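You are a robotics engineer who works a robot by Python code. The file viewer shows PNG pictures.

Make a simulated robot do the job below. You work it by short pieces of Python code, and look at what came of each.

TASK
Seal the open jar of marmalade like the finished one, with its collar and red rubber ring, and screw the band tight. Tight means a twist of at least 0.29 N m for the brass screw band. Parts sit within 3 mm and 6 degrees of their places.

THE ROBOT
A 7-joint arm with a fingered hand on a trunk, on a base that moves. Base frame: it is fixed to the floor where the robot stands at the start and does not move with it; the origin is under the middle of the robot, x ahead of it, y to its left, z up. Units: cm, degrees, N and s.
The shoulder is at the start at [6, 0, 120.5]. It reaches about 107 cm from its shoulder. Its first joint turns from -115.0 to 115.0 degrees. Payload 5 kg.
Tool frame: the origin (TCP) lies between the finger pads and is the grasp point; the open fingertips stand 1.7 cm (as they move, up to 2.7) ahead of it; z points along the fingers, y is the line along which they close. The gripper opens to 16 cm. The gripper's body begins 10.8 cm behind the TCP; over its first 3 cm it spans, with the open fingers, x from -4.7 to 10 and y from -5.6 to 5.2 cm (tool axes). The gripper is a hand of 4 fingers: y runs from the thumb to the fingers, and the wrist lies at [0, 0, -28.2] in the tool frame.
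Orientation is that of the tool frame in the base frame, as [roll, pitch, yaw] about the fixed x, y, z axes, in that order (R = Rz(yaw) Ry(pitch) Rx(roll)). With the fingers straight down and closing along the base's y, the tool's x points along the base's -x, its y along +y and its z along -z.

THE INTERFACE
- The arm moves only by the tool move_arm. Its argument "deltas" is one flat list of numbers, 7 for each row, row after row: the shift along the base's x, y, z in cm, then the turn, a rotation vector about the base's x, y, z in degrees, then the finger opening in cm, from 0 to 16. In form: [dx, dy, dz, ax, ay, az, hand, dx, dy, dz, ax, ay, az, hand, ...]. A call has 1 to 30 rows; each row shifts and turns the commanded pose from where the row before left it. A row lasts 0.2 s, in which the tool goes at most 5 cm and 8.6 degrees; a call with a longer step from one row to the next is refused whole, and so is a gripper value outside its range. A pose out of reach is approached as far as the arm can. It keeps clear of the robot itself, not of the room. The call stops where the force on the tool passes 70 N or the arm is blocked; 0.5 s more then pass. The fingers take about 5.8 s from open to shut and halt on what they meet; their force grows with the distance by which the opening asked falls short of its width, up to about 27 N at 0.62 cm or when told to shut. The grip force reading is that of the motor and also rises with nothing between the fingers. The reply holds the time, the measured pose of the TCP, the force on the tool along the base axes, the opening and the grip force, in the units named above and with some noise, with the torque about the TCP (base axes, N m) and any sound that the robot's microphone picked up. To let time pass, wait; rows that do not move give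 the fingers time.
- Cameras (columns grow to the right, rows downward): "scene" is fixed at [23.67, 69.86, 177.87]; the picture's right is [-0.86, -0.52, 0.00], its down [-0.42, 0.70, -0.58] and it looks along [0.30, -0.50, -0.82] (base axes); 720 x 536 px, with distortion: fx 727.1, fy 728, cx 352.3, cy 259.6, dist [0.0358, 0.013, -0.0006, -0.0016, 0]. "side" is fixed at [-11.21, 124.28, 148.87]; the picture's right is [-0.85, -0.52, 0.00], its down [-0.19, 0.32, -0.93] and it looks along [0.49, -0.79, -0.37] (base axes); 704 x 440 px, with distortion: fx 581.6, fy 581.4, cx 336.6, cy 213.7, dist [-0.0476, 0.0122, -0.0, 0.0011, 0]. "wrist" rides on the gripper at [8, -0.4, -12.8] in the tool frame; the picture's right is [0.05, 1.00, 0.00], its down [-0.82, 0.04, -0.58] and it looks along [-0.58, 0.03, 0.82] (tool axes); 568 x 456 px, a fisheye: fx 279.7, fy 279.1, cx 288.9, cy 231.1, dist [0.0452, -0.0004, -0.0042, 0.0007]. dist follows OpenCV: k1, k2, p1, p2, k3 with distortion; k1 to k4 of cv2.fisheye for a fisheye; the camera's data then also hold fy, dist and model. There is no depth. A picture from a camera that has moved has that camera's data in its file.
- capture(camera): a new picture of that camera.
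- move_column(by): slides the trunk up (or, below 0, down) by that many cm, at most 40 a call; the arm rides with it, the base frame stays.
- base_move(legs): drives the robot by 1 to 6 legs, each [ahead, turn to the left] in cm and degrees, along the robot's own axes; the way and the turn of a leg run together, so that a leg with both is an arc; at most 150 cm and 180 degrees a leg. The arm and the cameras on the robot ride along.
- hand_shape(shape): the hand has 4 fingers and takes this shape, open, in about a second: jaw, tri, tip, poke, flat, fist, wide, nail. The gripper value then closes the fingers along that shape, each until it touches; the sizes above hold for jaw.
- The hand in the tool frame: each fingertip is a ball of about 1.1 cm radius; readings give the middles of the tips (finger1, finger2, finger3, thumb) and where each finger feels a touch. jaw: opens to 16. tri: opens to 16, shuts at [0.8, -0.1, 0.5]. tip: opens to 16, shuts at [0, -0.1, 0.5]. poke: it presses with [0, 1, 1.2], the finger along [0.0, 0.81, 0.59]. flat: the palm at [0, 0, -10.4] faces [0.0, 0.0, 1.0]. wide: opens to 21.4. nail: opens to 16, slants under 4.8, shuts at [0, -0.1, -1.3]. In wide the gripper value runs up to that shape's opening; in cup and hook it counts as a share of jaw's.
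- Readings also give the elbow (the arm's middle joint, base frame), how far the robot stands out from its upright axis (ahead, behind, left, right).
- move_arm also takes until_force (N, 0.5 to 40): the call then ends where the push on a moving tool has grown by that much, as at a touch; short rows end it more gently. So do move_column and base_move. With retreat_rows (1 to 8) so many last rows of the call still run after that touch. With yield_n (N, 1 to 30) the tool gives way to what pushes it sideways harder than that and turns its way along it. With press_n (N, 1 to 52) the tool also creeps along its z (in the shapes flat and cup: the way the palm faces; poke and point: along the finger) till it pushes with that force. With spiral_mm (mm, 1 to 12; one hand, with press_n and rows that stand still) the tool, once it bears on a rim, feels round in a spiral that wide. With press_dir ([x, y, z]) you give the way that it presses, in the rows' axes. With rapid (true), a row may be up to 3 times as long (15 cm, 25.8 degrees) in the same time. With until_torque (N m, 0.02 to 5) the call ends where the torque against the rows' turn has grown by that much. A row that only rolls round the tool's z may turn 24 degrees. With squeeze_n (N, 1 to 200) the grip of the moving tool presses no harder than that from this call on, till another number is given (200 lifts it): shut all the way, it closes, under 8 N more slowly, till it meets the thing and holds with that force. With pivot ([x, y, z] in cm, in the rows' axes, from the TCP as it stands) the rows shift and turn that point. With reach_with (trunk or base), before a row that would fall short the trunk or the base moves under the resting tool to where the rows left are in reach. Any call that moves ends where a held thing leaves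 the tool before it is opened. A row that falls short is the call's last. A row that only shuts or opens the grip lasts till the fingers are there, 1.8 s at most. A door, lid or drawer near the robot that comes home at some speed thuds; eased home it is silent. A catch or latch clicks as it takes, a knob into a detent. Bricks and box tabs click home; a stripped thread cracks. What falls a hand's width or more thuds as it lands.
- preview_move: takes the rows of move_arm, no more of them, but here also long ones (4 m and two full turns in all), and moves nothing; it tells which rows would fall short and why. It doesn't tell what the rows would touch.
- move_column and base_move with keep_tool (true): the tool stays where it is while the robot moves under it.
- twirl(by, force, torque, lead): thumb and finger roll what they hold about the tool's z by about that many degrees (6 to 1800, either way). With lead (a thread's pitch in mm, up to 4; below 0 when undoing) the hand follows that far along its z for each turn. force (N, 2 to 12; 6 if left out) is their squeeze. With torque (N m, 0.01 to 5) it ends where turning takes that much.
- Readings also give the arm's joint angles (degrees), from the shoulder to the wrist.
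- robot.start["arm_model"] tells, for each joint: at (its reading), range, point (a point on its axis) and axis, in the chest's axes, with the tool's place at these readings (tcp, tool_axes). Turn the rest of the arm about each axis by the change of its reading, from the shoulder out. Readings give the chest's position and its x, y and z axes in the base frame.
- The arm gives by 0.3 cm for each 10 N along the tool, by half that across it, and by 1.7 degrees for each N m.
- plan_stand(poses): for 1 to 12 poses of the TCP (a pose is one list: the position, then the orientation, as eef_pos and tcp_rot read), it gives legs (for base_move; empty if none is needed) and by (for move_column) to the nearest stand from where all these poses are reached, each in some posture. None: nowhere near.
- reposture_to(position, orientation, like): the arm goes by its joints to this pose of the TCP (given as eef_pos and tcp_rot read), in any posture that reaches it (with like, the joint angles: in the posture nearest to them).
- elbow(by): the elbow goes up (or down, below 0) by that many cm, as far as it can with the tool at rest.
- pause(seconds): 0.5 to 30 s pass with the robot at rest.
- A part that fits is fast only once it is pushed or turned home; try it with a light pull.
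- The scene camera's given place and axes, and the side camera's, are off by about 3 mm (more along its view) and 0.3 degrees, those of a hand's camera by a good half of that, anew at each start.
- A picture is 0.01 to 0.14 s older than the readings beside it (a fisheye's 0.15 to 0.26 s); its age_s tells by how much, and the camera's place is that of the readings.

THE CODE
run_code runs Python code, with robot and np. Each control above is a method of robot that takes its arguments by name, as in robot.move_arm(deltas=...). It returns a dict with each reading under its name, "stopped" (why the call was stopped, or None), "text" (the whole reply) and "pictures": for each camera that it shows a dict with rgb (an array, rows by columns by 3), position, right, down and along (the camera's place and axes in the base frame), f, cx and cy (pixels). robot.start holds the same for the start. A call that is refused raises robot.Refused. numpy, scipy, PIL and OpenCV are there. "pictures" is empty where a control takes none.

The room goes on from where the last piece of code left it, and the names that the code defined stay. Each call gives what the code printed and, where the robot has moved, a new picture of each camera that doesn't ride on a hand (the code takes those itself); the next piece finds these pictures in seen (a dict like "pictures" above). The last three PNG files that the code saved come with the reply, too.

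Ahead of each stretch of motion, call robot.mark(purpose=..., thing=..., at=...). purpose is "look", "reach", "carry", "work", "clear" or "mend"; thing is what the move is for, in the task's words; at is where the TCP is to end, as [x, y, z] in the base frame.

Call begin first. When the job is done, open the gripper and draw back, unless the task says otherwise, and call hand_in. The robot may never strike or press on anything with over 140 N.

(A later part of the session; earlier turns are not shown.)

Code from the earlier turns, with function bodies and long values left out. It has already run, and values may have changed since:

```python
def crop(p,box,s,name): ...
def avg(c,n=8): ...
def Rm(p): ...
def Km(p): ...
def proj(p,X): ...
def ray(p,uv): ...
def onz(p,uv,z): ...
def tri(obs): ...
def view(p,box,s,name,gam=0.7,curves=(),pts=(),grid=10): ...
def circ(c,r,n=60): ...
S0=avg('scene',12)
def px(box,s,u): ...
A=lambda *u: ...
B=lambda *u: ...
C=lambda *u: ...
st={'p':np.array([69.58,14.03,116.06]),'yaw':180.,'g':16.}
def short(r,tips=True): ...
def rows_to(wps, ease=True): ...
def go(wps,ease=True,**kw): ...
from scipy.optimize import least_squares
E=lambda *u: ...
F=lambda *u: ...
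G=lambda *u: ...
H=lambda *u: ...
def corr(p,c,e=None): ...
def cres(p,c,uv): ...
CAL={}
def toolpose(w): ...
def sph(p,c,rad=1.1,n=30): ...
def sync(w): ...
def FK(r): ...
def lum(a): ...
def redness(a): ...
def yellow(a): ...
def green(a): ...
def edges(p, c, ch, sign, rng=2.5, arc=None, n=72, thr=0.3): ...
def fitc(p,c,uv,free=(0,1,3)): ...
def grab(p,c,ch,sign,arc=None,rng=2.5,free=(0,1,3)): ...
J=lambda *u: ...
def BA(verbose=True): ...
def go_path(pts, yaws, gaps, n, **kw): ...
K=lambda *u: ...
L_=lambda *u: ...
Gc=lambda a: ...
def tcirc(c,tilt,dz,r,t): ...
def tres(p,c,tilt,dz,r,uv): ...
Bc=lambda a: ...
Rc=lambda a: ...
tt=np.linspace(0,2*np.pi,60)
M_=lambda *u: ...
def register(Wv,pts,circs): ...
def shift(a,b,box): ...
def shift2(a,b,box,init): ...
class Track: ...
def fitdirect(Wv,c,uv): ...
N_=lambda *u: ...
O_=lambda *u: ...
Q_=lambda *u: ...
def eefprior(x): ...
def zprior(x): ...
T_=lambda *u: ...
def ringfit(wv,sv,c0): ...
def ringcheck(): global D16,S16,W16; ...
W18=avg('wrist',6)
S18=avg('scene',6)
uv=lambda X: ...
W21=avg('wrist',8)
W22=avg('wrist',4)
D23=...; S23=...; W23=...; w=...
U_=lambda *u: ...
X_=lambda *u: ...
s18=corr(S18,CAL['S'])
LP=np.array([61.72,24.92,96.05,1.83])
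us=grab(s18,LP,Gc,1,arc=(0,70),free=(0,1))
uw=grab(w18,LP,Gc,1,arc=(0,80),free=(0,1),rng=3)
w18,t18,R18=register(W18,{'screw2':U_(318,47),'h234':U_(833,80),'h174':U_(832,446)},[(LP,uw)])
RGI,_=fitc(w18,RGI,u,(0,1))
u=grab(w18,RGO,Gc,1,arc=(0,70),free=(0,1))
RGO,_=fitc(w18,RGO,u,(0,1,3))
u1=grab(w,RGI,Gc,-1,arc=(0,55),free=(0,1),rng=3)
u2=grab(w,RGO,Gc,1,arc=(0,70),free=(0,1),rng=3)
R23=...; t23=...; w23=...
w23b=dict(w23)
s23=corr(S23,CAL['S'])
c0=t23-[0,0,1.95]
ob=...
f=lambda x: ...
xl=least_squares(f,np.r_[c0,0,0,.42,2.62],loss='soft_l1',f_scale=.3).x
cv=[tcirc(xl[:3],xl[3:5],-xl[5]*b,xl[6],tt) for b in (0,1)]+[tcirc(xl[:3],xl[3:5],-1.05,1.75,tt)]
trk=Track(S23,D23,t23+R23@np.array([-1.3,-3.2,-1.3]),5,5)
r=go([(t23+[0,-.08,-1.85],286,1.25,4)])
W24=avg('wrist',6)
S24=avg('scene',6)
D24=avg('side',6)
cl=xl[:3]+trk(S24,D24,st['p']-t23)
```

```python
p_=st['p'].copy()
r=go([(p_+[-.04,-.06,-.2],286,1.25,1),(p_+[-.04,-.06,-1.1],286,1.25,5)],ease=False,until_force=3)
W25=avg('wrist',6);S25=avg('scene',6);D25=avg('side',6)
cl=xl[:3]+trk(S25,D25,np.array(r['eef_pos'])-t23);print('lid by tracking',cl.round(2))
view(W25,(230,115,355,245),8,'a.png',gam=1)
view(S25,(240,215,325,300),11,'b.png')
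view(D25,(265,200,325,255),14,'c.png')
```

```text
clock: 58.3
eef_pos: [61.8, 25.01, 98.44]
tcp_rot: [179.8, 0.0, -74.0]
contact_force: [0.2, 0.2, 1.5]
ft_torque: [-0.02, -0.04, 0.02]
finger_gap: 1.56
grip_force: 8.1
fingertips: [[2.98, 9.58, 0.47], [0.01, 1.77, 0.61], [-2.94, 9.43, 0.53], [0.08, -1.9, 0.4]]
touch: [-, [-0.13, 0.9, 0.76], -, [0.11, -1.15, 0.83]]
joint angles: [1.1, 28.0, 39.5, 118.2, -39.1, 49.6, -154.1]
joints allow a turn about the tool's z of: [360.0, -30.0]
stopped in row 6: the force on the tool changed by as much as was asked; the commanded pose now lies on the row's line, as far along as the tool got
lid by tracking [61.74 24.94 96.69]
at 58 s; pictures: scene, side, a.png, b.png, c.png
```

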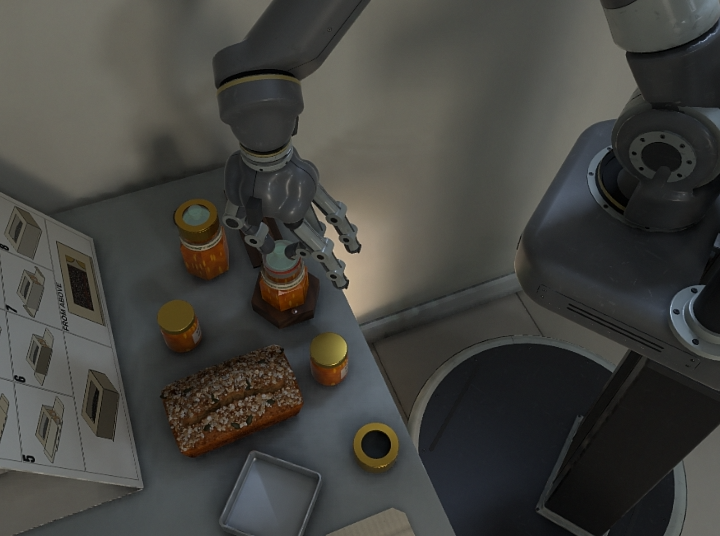

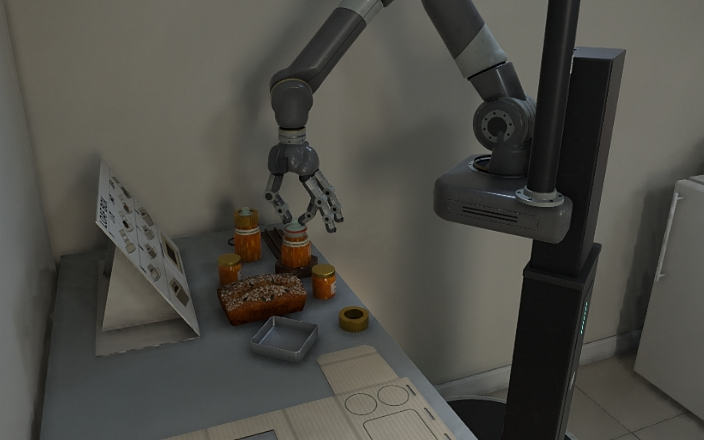

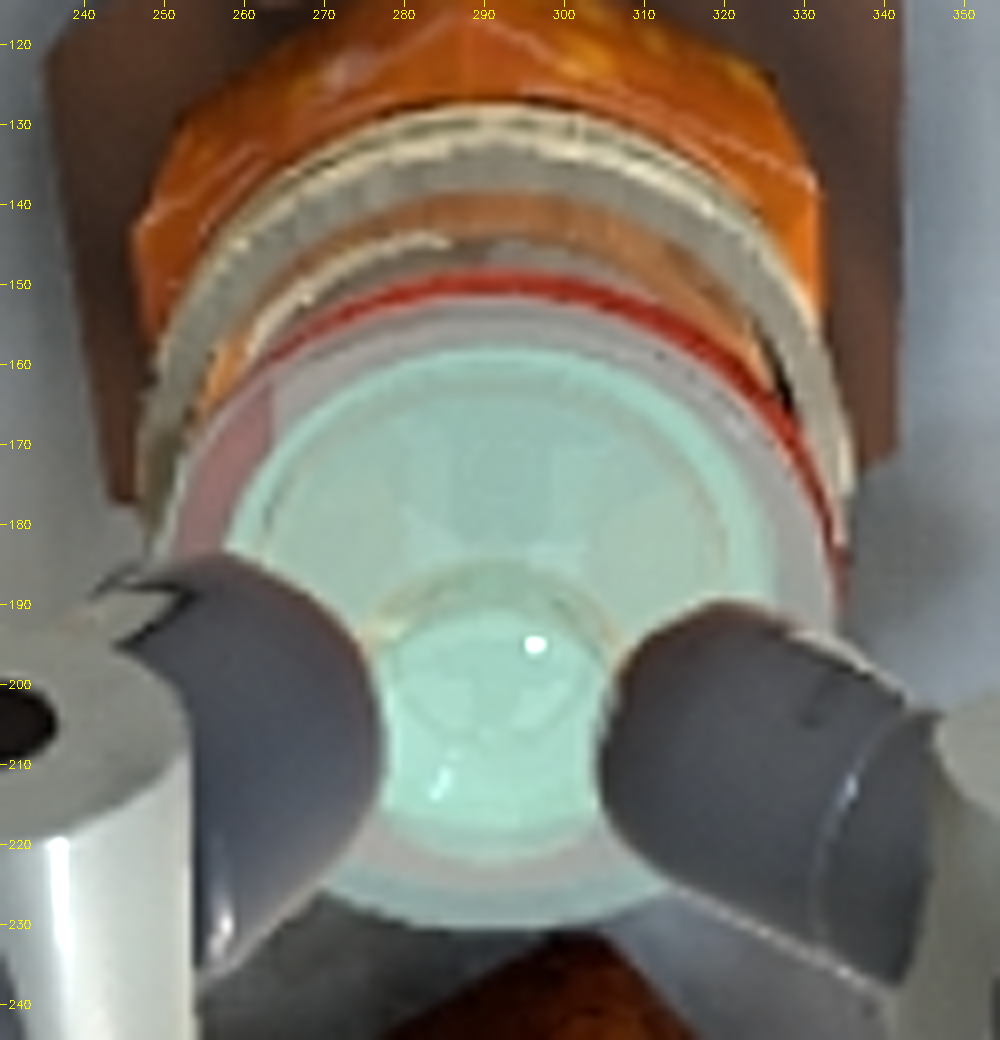

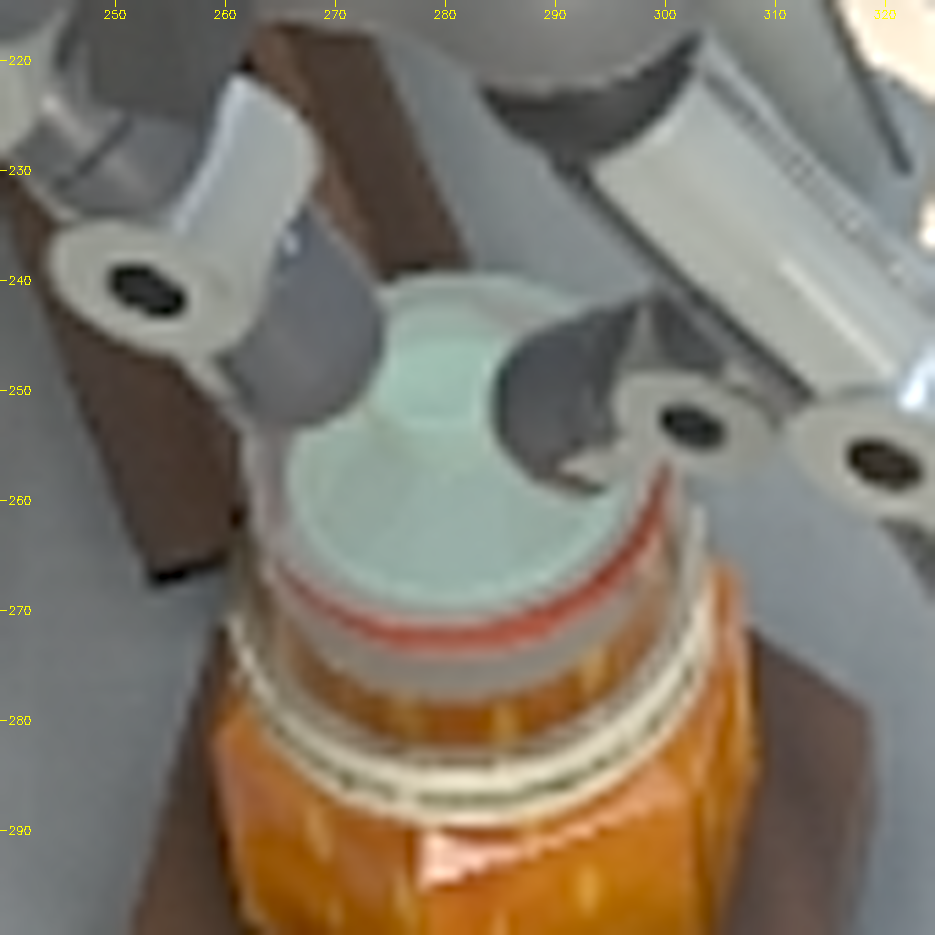

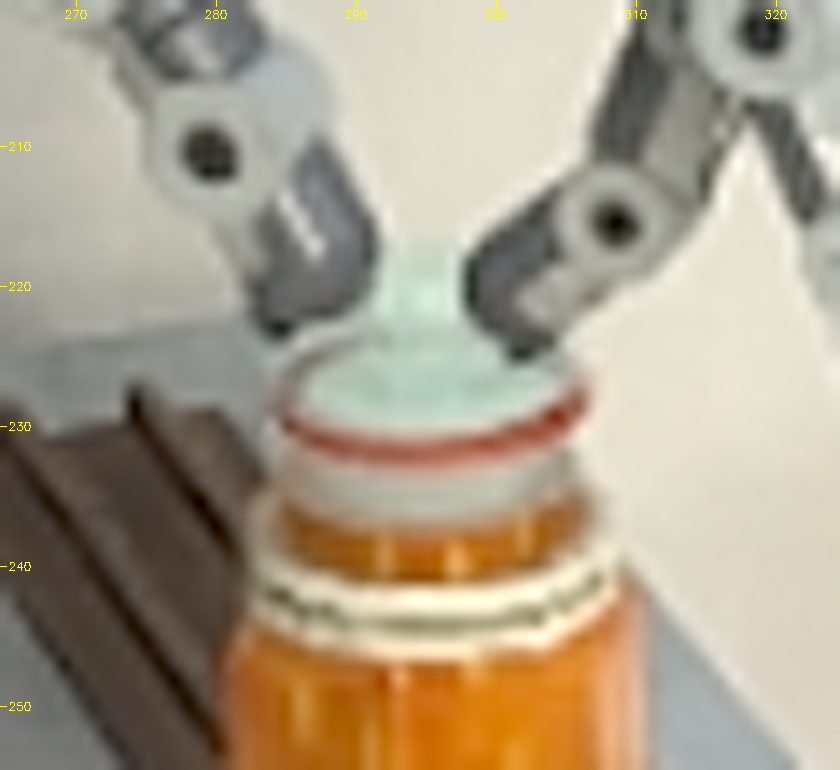

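```python
robot.mark(purpose='clear',thing='glass lid',at=[61.8,25.0,102.0])
st['p']=np.array([61.76,24.95,98.5]);p_=st['p'].copy()
r=go([(p_,286,3.4,1),(p_+[0,0,3.6],286,5,3)])
W26=avg('wrist',6);S26=avg('scene',6);D26=avg('side',6)
view(W26,(230,95,355,225),8,'a.png',gam=1)
robot.mark(purpose='reach',thing='brass screw band',at=[38.35,38.3,87.1])
r=robot.hand_shape(shape='jaw');st['g']=16.
r=go_path([[48,33,102.5],[38.35,38.3,101],[38.35,38.3,91.5]],[292,298,298],[12,8.2,8.0],14)
W27=avg('wrist',8);S27=avg('scene',8);D27=avg('side',8);w=corr(W27,CAL['W']);print(toolpose(W27)[0])
BD=np.array([38.35,38.3,87.46,2.99])
view(w,(150,80,430,290),4,'b.png',grid=20,curves=[circ(BD,2.99),circ([38.35,38.3,85.12],2.99)])
view(D27,(225,195,325,270),11,'c.png')
```

```text
clock: 60.3
eef_pos: [61.65, 24.93, 102.13]
tcp_rot: [179.9, 0.0, -74.0]
contact_force: [0.6, 0.2, 0.0]
ft_torque: [-0.03, 0.0, 0.01]
finger_gap: 4.95
grip_force: 0.0
fingertips: [[3.02, 12.39, -1.5], [0.04, 3.58, 0.63], [-3.02, 12.46, -1.55], [-0.1, -3.81, 0.42]]
joint angles: [3.8, 24.0, 42.3, 117.3, -36.4, 54.4, -158.9]
joints allow a turn about the tool's z of: [360.0, -30.0]
clock: 64.5
eef_pos: [38.18, 38.36, 91.63]
tcp_rot: [180.0, -0.4, -62.3]
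contact_force: [0.2, 0.8, 0.5]
ft_torque: [-0.01, -0.03, 0.04]
finger_gap: 8.19
grip_force: 0.0
fingertips: [[3.02, 5.09, 0.61], [-0.01, 5.15, 0.54], [-3.0, 5.11, 0.6], [0.08, -5.46, 0.33]]
joint angles: [-33.4, 32.7, 39.0, 127.7, -49.5, 37.8, -114.5]
joints allow a turn about the tool's z of: [350.0, -70.0]
[38.32384032 38.04095911 91.62772921]
at 64 s; pictures: scene, side, a.png, b.png, c.png
```

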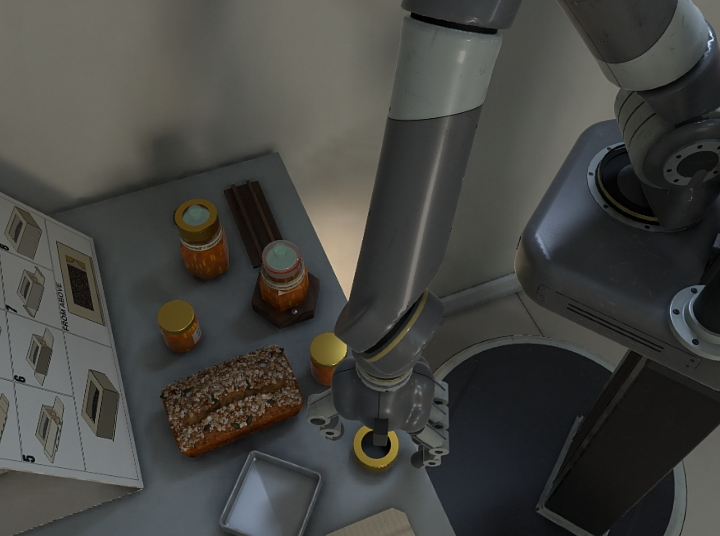

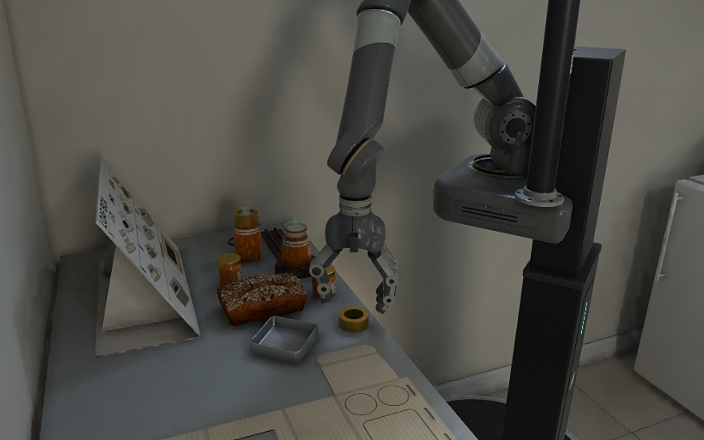

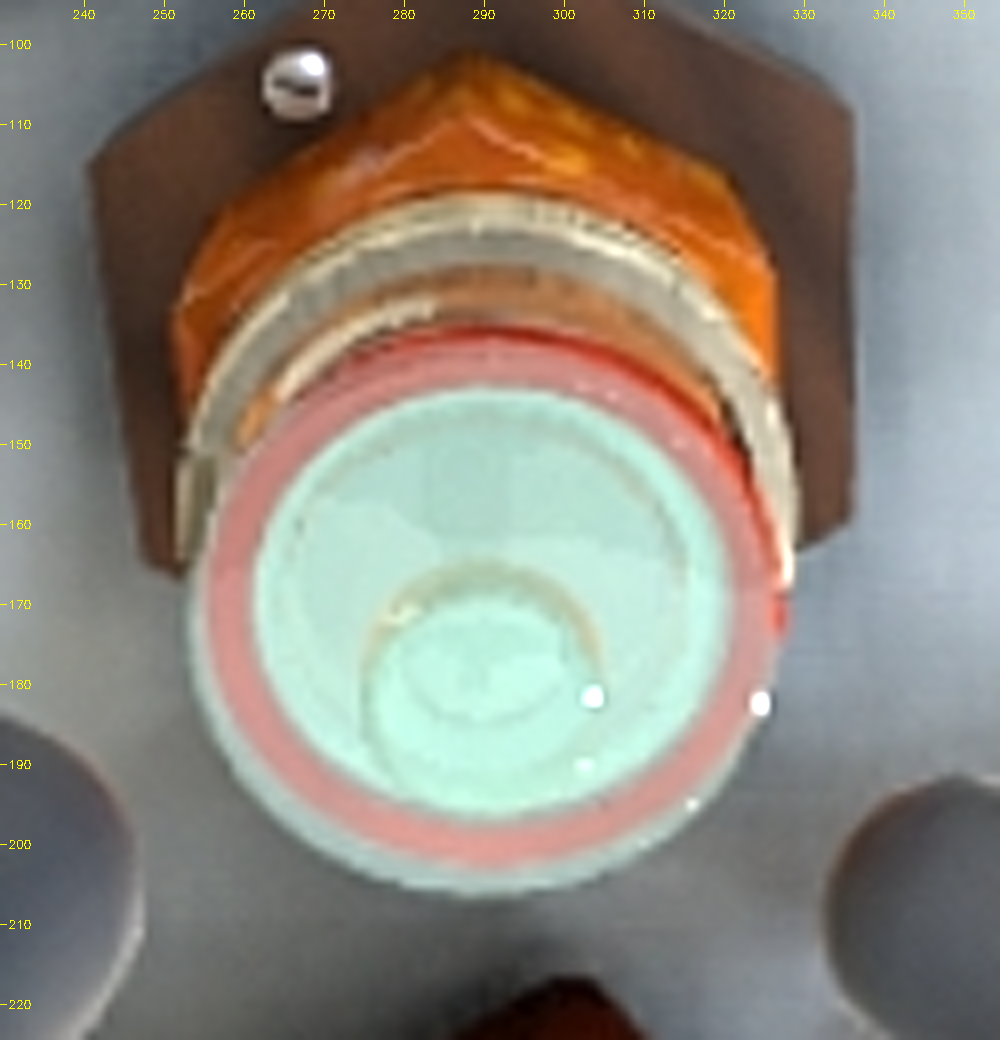

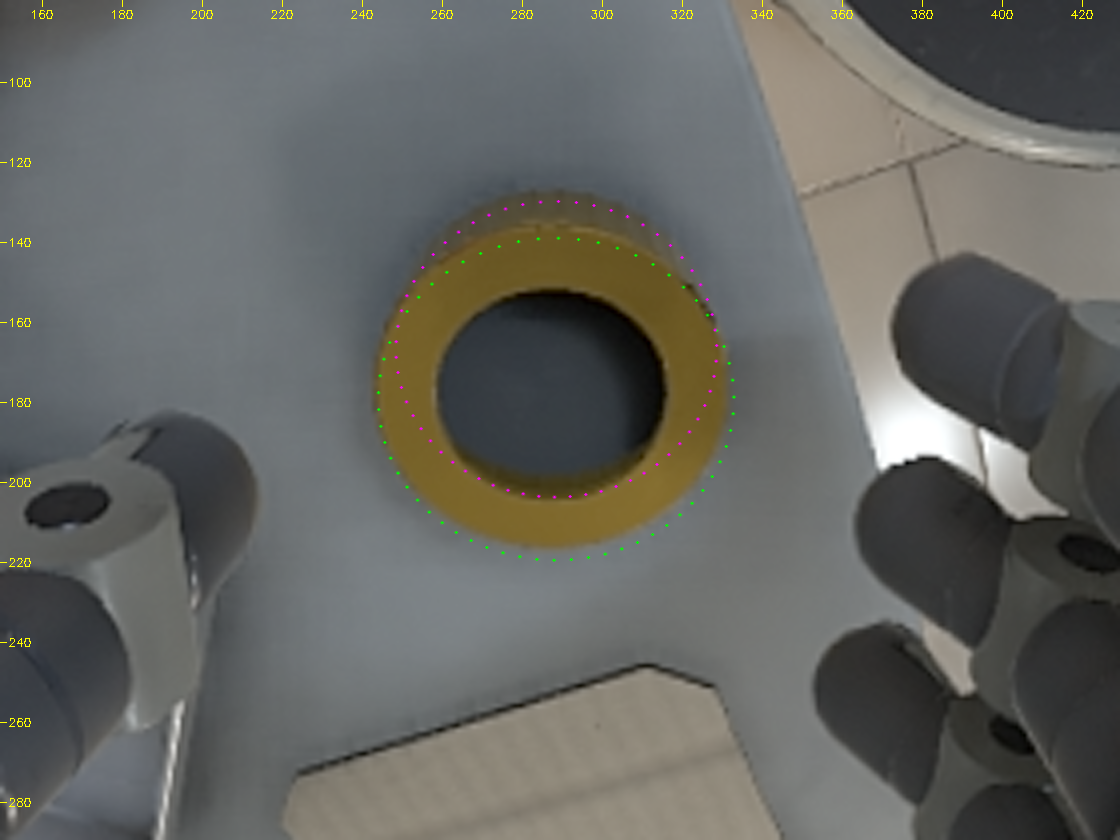

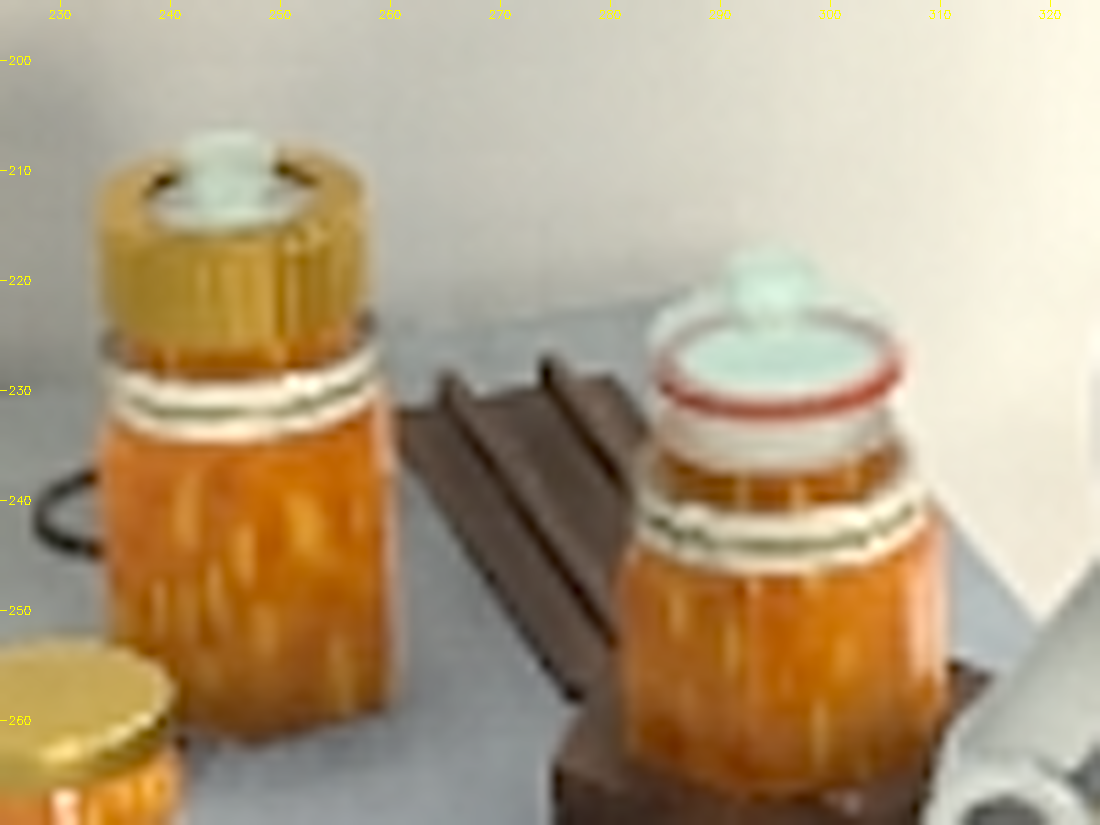

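```python
ub=grab(w,BD,yellow,-1,arc=(180,100),rng=5)
BI=np.array([38.35,38.3,87.46,1.93]);ubi=grab(w,BI,Rc,1,rng=5)
s0=corr(S0,CAL['S']);us=grab(s0,BD,Rc,-1);usi=grab(s0,BI,Rc,1)
BD,_=fitc(s0,BD,us,(0,1));BI[:2]=BD[:2]
w27,t27,R27=register(W27,{},[(BD,ub)])
print('band in tool',((BD[:3]-t27)@R27).round(2))
st['p']=t27.copy()
tg=[BD[0],BD[1],87.15]
if np.linalg.norm(t27[:2]-BD[:2])<.6:
    r=go([(tg,298,7.0,5)])
    r=go([(tg,298,0,1),(tg,298,0,3)],squeeze_n=20)
W28=avg('wrist',6);D28=avg('side',6)
view(W28,(170,110,410,300),4.5,'a.png',grid=20)
view(D28,(305,260,410,345),10,'b.png')
```

```text
[38.53 38.15 87.46  2.95] 40 rms 0.09
   [38.52 38.16 87.46  1.94] 68 rms 0.17
   [38.36 38.32 87.46  2.94] 64 rms 0.13
   [38.38 38.31 87.46  1.93] 72 rms 0.08
reg [ 0.06  0.2  -0.05  0.07 -0.03 -0.01] cost 2.6
tool [38.18 38.14 91.79]
band in tool [-0.09 -0.23  4.33]
clock: 66.0
eef_pos: [38.42, 38.52, 86.94]
tcp_rot: [179.8, -0.3, -62.2]
contact_force: [-0.9, -0.1, 3.7]
ft_torque: [-0.02, 0.22, -0.02]
finger_gap: 7.2
grip_force: 8.3
fingertips: [[3.03, 4.64, 0.6], [0.04, 4.73, 0.63], [-2.94, 4.74, 0.58], [0.04, -4.82, 0.38]]
touch: [-, [-0.35, 4.76, 1.82], [-3.23, 4.86, 1.94], -]
joint angles: [-38.5, 38.5, 32.6, 126.6, -55.0, 32.1, -107.4]
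joints allow a turn about the tool's z of: [340.0, -70.0]
clock: 68.9
eef_pos: [38.53, 38.35, 86.8]
tcp_rot: [179.8, -0.3, -62.2]
contact_force: [-0.4, -0.6, 2.7]
mean force: [-0.67, -0.21, 2.99]
ft_torque: [0.01, 0.1, 0.01]
finger_gap: 4.46
grip_force: 19.8
fingertips: [[3.01, 2.29, 0.59], [-0.04, 4.03, 0.56], [-3.04, 2.52, 0.65], [0.04, -3.68, 0.28]]
touch: [[2.38, 1.77, 0.53], [-0.09, 3.22, 0.81], [-2.49, 2.07, 0.76], [0.12, -2.85, 0.46]]
joint angles: [-38.5, 38.5, 32.6, 126.7, -55.0, 32.0, -107.4]
joints allow a turn about the tool's z of: [340.0, -70.0]
at 69 s; pictures: scene, side, a.png, b.png
```

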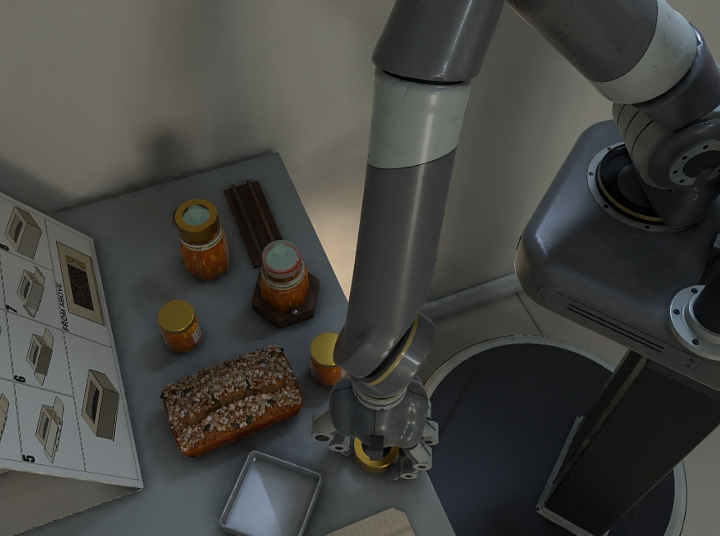

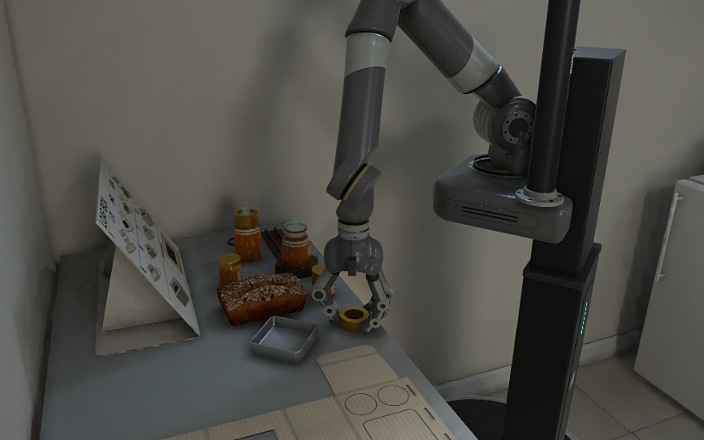

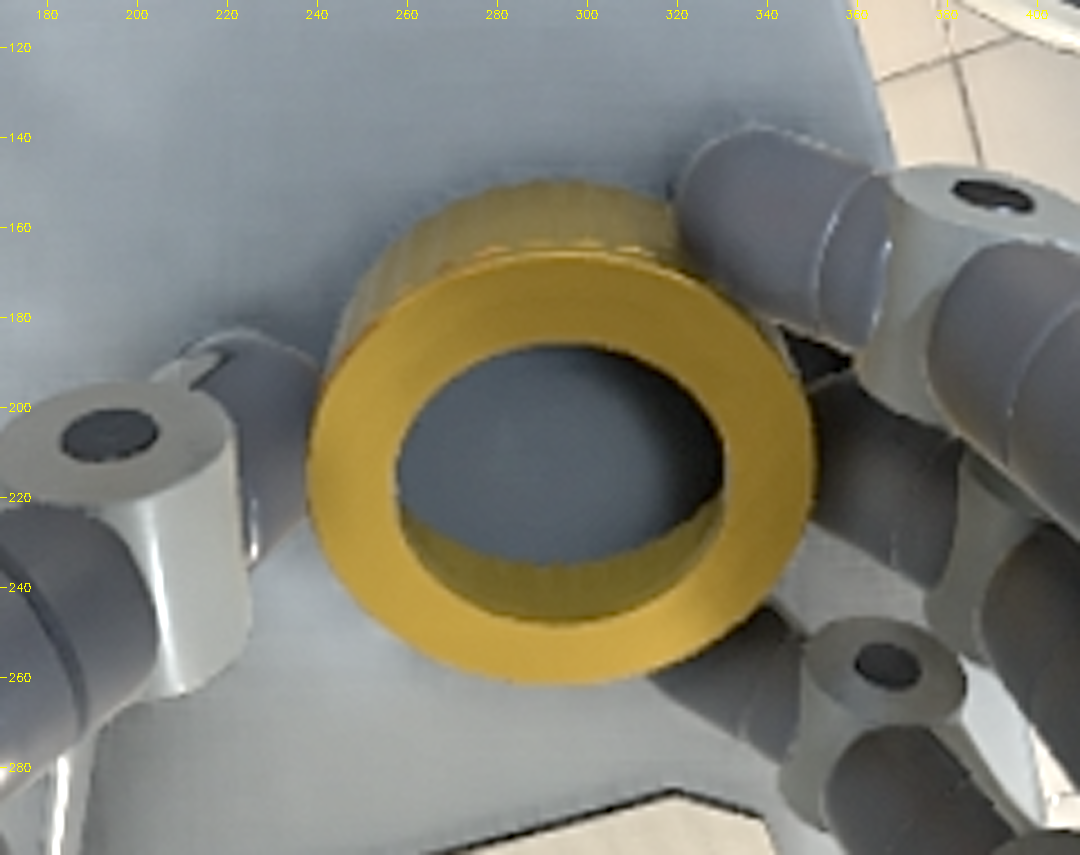

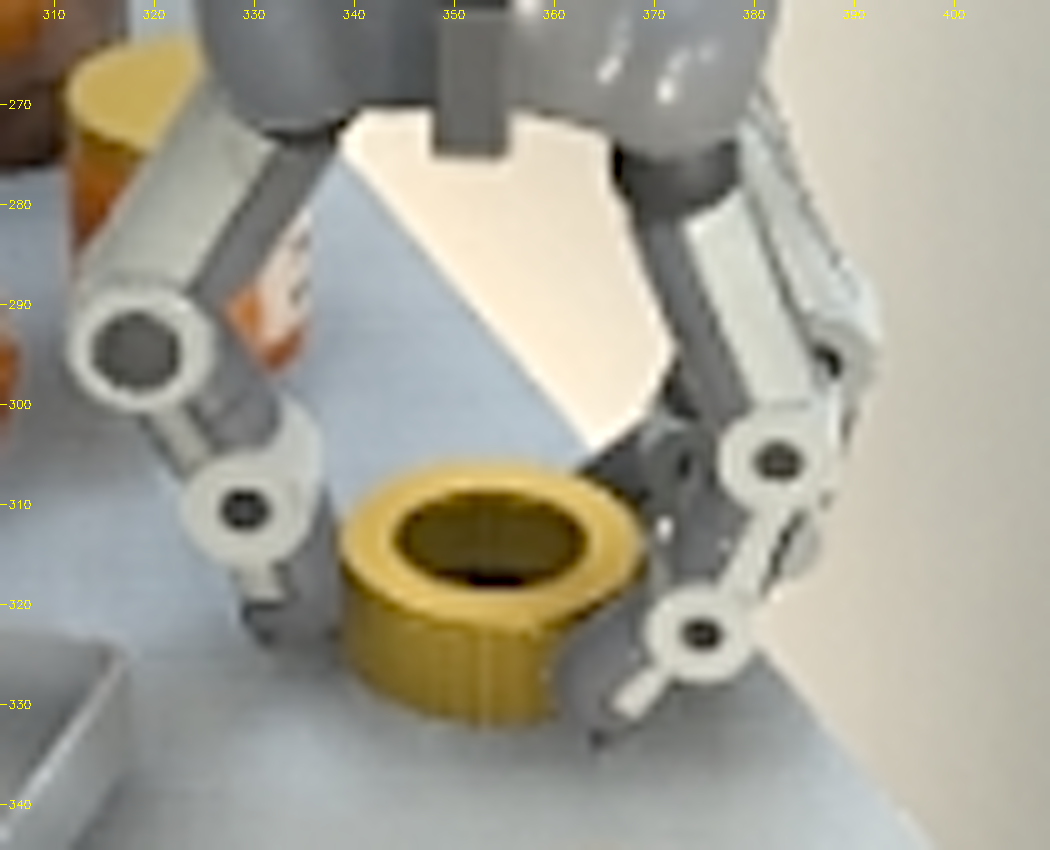

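```python
robot.mark(purpose='carry',thing='brass screw band',at=[61.9,25.0,96.8])
st['p']=np.array([38.42,38.33,86.9])
rows=go_path([[38.42,38.33,100],[42,36.3,104],[58,27,103.5],[61.9,25.03,102.3],[61.9,25.03,100.6]],[298]*5,[0]*5,14,dry=True)
r=go_path([[38.42,38.33,100],[42,36.3,104],[58,27,103.5],[61.9,25.03,102.3],[61.9,25.03,100.6]],[298]*5,[0]*5,14)
W29=avg('wrist',8);S29=avg('scene',8);D29=avg('side',8);w=corr(W29,CAL['W'])
view(w,(210,80,370,280),5.5,'a.png',grid=20)
view(S29,(240,205,325,300),11,'b.png')
view(D29,(265,190,330,255),14,'c.png')
```

```text
[[ 38.4  38.3  86.9 298.    0. ]
 [ 38.5  38.3  88.7 298.    0. ]
 [ 38.6  38.2  90.9 298.    0. ]
 [ 39.   38.   93.4 298.    0. ]
 [ 39.9  37.5  96.  298.    0. ]
 [ 41.5  36.6  98.4 298.    0. ]
 [ 43.7  35.3 100.2 298.    0. ]
 [ 46.3  33.8 101.4 298.    0. ]
 [ 49.   32.3 102.1 298.    0. ]
 [ 51.7  30.7 102.5 298.    0. ]
 [ 54.3  29.3 102.6 298.    0. ]
 [ 56.7  27.9 102.6 298.    0. ]
 [ 58.9  26.7 102.3 298.    0. ]
 [ 60.8  25.6 101.8 298.    0. ]
 [ 61.9  25.  100.6 298.    0. ]] 3.190383384941762 1.7053025658242404e-13
clock: 72.2
eef_pos: [61.86, 25.12, 100.55]
tcp_rot: [-180.0, -0.1, -62.2]
contact_force: [0.6, -0.2, -0.3]
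ft_torque: [0.03, -0.05, -0.02]
finger_gap: 4.46
grip_force: 19.6
fingertips: [[3.01, 2.29, 0.59], [-0.04, 4.03, 0.56], [-3.04, 2.52, 0.65], [0.04, -3.68, 0.28]]
touch: [[2.37, 1.74, 0.59], [-0.15, 3.12, 0.58], [-2.36, 2.04, 0.63], [0.11, -2.82, 0.38]]
joint angles: [4.6, 27.0, 44.0, 117.4, -40.3, 53.2, -166.7]
joints allow a turn about the tool's z of: [360.0, -20.0]
at 72 s; pictures: scene, side, a.png, b.png, c.png
```

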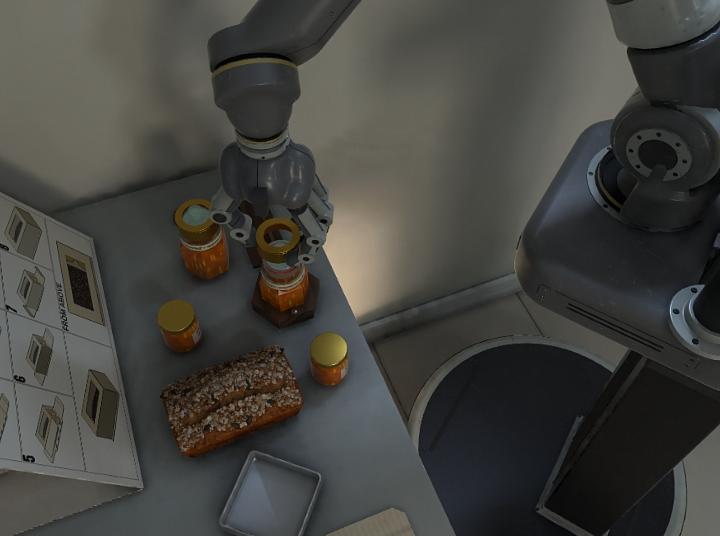

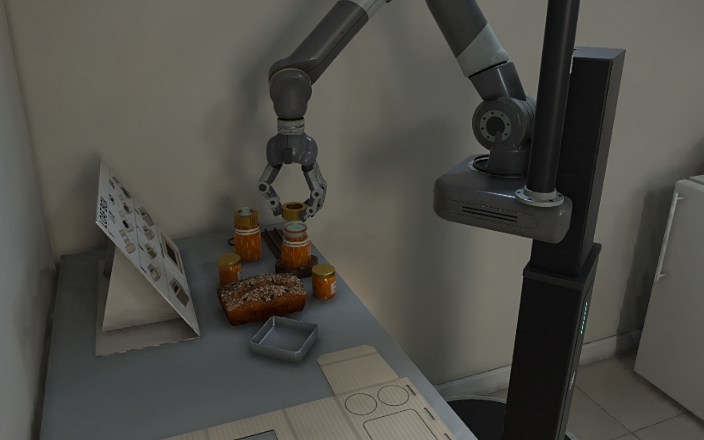

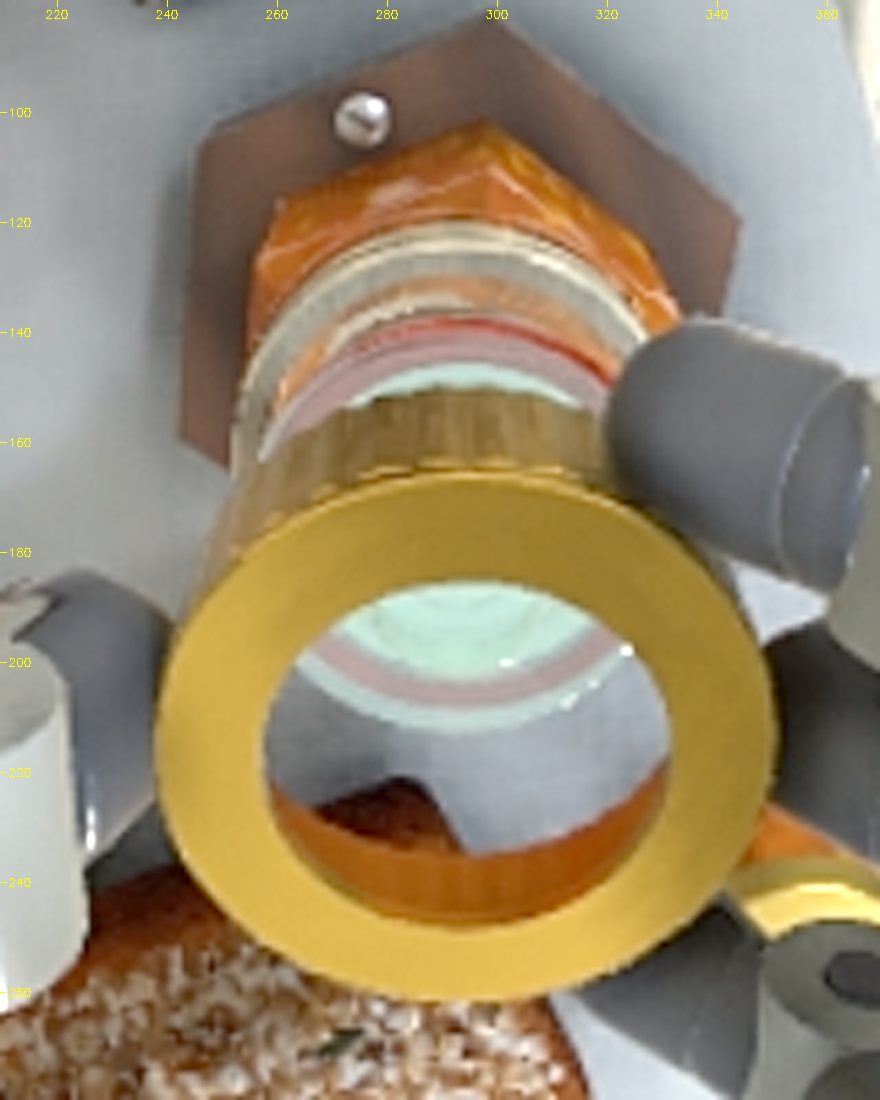

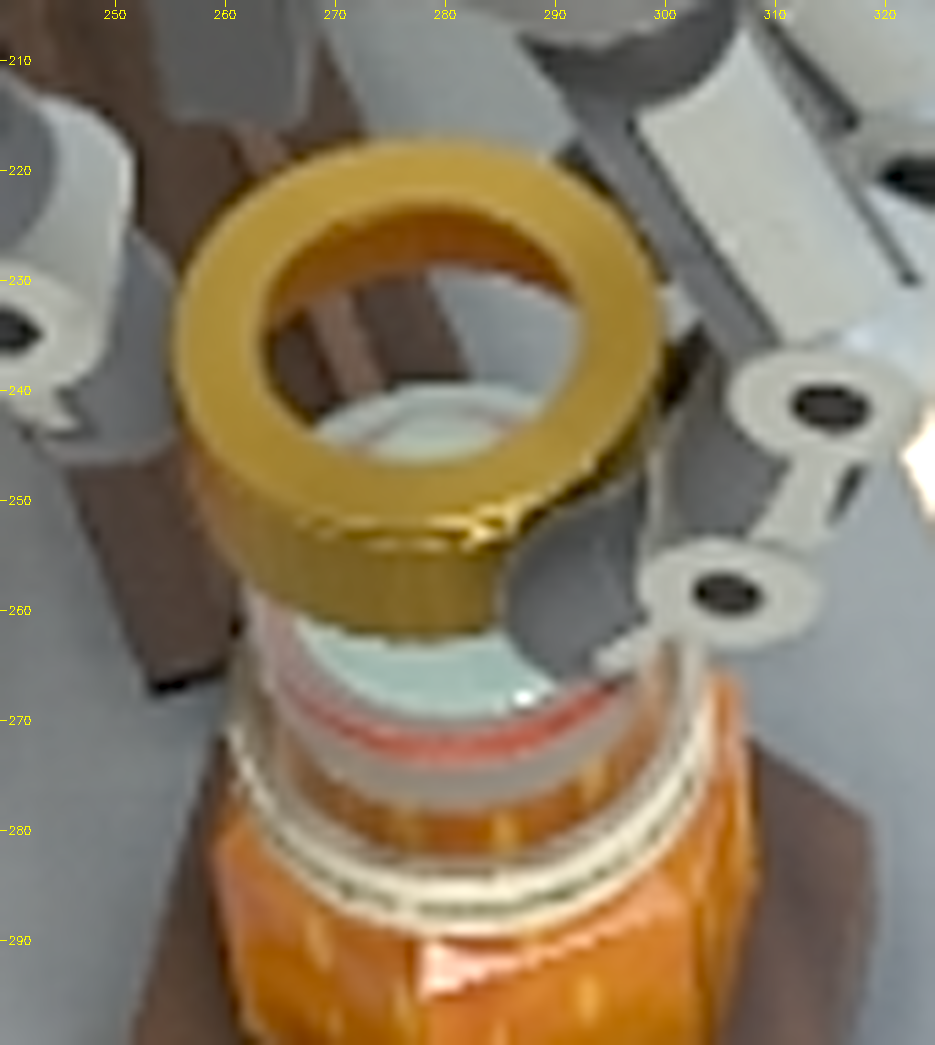

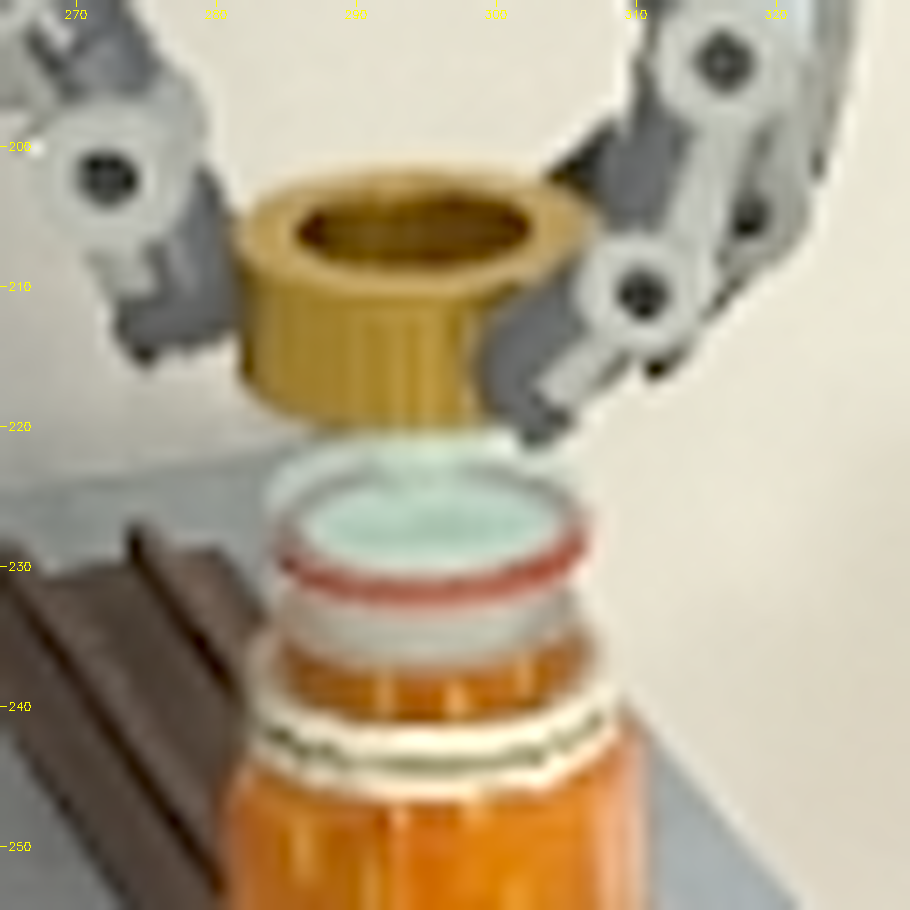

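```python
Y_=lambda *u:px((210,80),5.5,u)
s27=corr(S27,CAL['S']);s29=corr(S29,CAL['S'])
LT=np.array([61.74,24.94,96.62,2.6]);u=grab(s27,LT,Gc,-1,arc=(180,60),free=(0,1));LT,_=fitc(s27,LT,u,(0,1))
ul=grab(w,LT,Gc,-1,arc=(180,40),free=(0,1),rng=4)
w29,t29,R29=register(W29,{'screw2':Y_(362,120),'h234':Y_(743,217),'h54':Y_(178,436)},[(LT,ul)])
def bandfit(wv,sv,c0):
    ob=[(wv,0,0,grab(wv,[*c0,2.95],yellow,-1,arc=[(180,45),(90,20),(-90,20)],free=(0,1),rng=4)),
    (wv,0,1,grab(wv,[*c0,1.93],yellow,1,arc=(0,95),free=(0,1),rng=4)),
    (wv,0,1,grab(wv,[*c0,1.93],Gc,1,arc=(180,60),free=(0,1),rng=3)),
    (wv,1,2,grab(wv,[*(c0-[0,0,2.35]),2.72],redness,1,arc=(180,45),free=(0,1),rng=4)),
    (wv,1,3,grab(wv,[*(c0-[0,0,2.35]),3.0],lambda a:a[...,2],1,arc=(0,28),free=(0,1),rng=3)),
    (sv,0,0,grab(sv,[*c0,2.95],Rc,-1,arc=(180,100),free=(0,1))),
    (sv,0,1,grab(sv,[*c0,1.93],Gc,1,arc=(180,60),free=(0,1))),
    (sv,0,1,grab(sv,[*c0,1.93],yellow,1,arc=(0,80),free=(0,1))),
    (sv,1,3,grab(sv,[*(c0-[0,0,2.35]),3.0],lambda a:a[...,2],1,arc=(-10,25),free=(0,1)))]
    f=lambda x:np.r_[np.concatenate([tres(p,x[:3],x[3:5],-x[5]*b,x[6+i],u) for p,b,i,u in ob]),(x[5]-2.35)/.05*.3]
    s_=least_squares(f,np.r_[c0,0,0,2.35,2.95,1.93,2.72,3.0],loss='soft_l1',f_scale=.3);np.set_printoptions(suppress=True);print('BAND',s_.x.round(2),np.sqrt(np.mean(s_.fun**2)).round(2));return s_.x
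xb=bandfit(w29,s29,t29+R29@[0,.2,-.55])
band_t=(xb[:3]-t29)@R29;print('in tool',band_t.round(2),LT.round(2))
cv=[tcirc(xb[:3],xb[3:5],-xb[5]*b,xb[6+i],tt) for b,i in ((0,0),(0,1),(1,2),(1,3))]
view(w29,(225,125,365,275),7,'a.png',curves=cv+[circ(LT,LT[3])])
view(corr(D29,CAL['D']),(265,190,330,255),14,'c.png',curves=cv+[circ(LT,LT[3])])
```

```text
[61.73 24.96 96.62  2.6 ] 19 rms 0.09
   [61.85 24.75 96.62  2.6 ] 16 rms 0.19
reg [ 0.    0.19 -0.01  0.05 -0.04 -0.  ] cost 3.8
tool [ 61.84  25.04 100.7 ]
   [ 61.63  25.14 101.25   2.95] 26 rms 0.2
   [ 61.64  25.05 101.25   1.93] 38 rms 0.35
   [ 61.61  25.14 101.25   1.93] 24 rms 0.21
   [61.63 25.1  98.9   2.72] 15 rms 0.12
   [61.63 25.08 98.9   3.  ] 12 rms 0.29
   [ 61.72  25.03 101.25   2.95] 37 rms 0.18
   [ 61.73  25.03 101.25   1.93] 24 rms 0.1
   [ 61.69  25.02 101.25   1.93] 32 rms 0.06
   [61.7  24.97 98.9   3.  ] 9 rms 0.16
BAND [ 61.65  25.05 101.34   0.55  -0.24   2.31   2.95   1.95   2.67   3.01] 0.19
in tool [-0.1   0.16 -0.63] [61.73 24.96 96.62  2.6 ]
at 72 s; pictures: a.png, c.png
```

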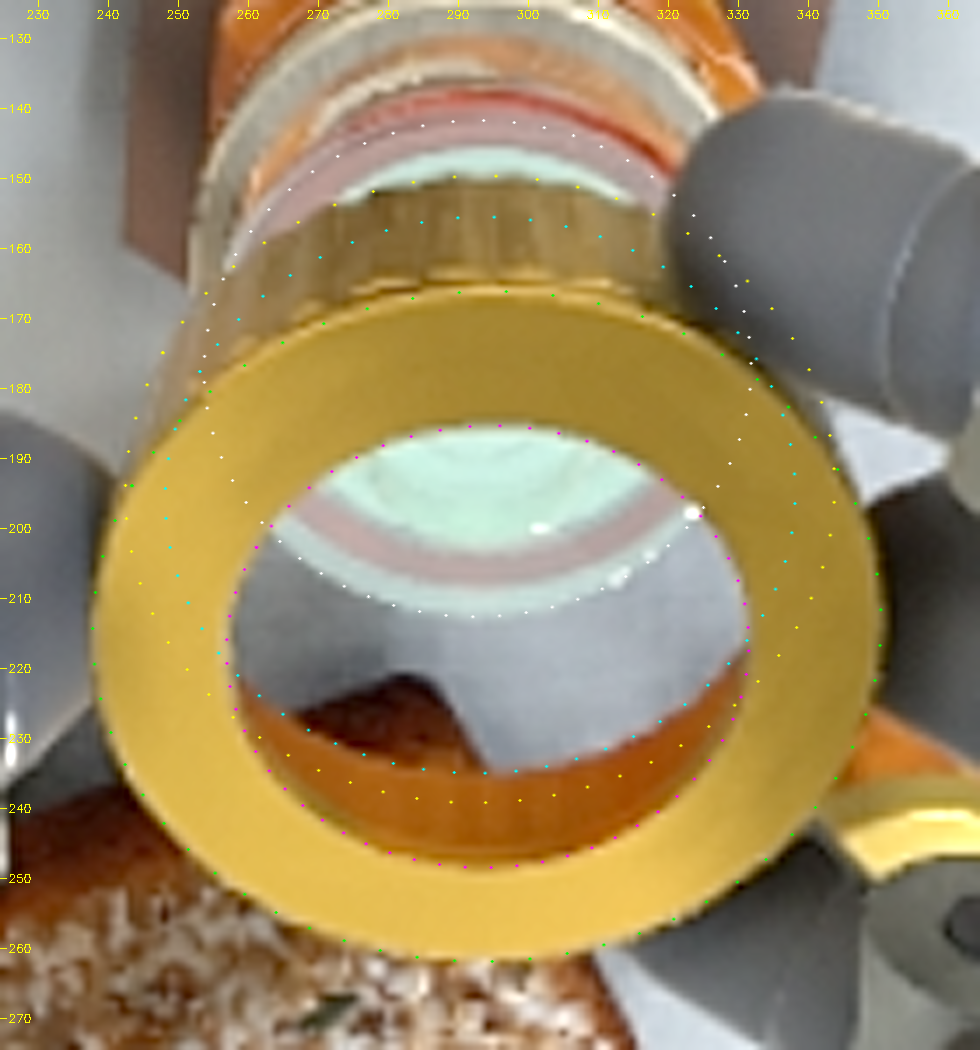

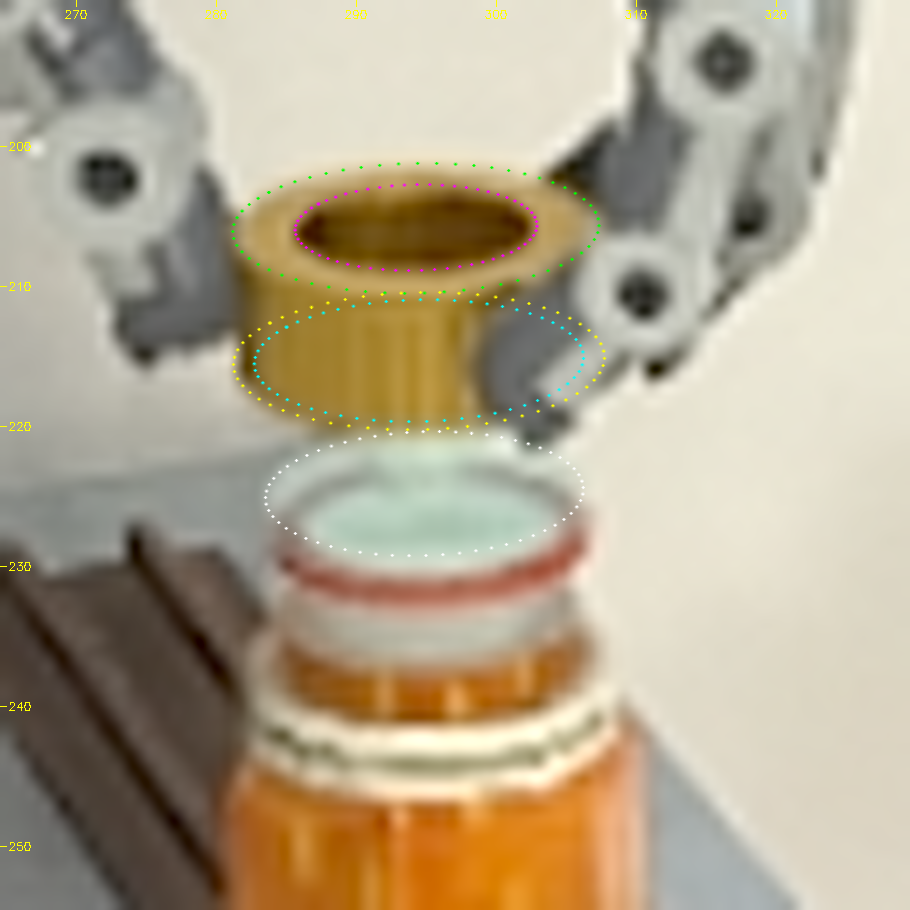

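```python
trk=Track(S29,D29,t29+R29@np.array([-1.4,-4.6,-1.4]),5,5)
st['p']=t29.copy()
r=go([(t29+[.06,-.13,-2.15],298,0,4)])
W30=avg('wrist',6);S30=avg('scene',6);D30=avg('side',6)
cb=xb[:3]+trk(S30,D30,st['p']-t29);print('band by tracking',cb.round(2))
w=corr(W30,CAL['W']);ul=grab(w,LT,Gc,-1,arc=(180,40),free=(0,1),rng=5)
t,R=toolpose(W30)
for z in (cb[2]-.63,):
    c,_=fitc(w,LT+[0,0,t[2]-z,0],ul,(0,1));print('lid minus band, by wrist',(c[:2]-(t+R@band_t)[:2]).round(2))
u=grab(corr(S30,CAL['S']),[*cb,2.95],Rc,-1,arc=(180,100),free=(0,1))
view(W30,(225,105,365,275),6,'a.png')
view(D30,(265,195,330,255),14,'c.png')
```

```text
clock: 73.4
eef_pos: [61.93, 25.02, 98.43]
tcp_rot: [-179.9, -0.2, -62.2]
contact_force: [0.4, 0.4, -0.1]
ft_torque: [0.01, 0.01, 0.02]
finger_gap: 4.46
grip_force: 19.8
fingertips: [[3.01, 2.29, 0.59], [-0.04, 4.03, 0.56], [-3.04, 2.52, 0.65], [0.04, -3.68, 0.28]]
touch: [[2.37, 1.78, 0.65], [-0.13, 3.11, 0.64], [-2.29, 2.09, 0.66], [0.1, -2.82, 0.41]]
joint angles: [3.2, 29.1, 42.3, 118.0, -42.0, 50.4, -164.0]
joints allow a turn about the tool's z of: [360.0, -20.0]
band by tracking [61.72 24.93 99.19]
   [61.54 24.83 96.62  2.6 ] 13 rms 0.51
lid minus band, by wrist [-0.27  0.04]
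   [61.75 24.94 99.19  2.95] 34 rms 0.16
at 73 s; pictures: scene, side, a.png, c.png
```

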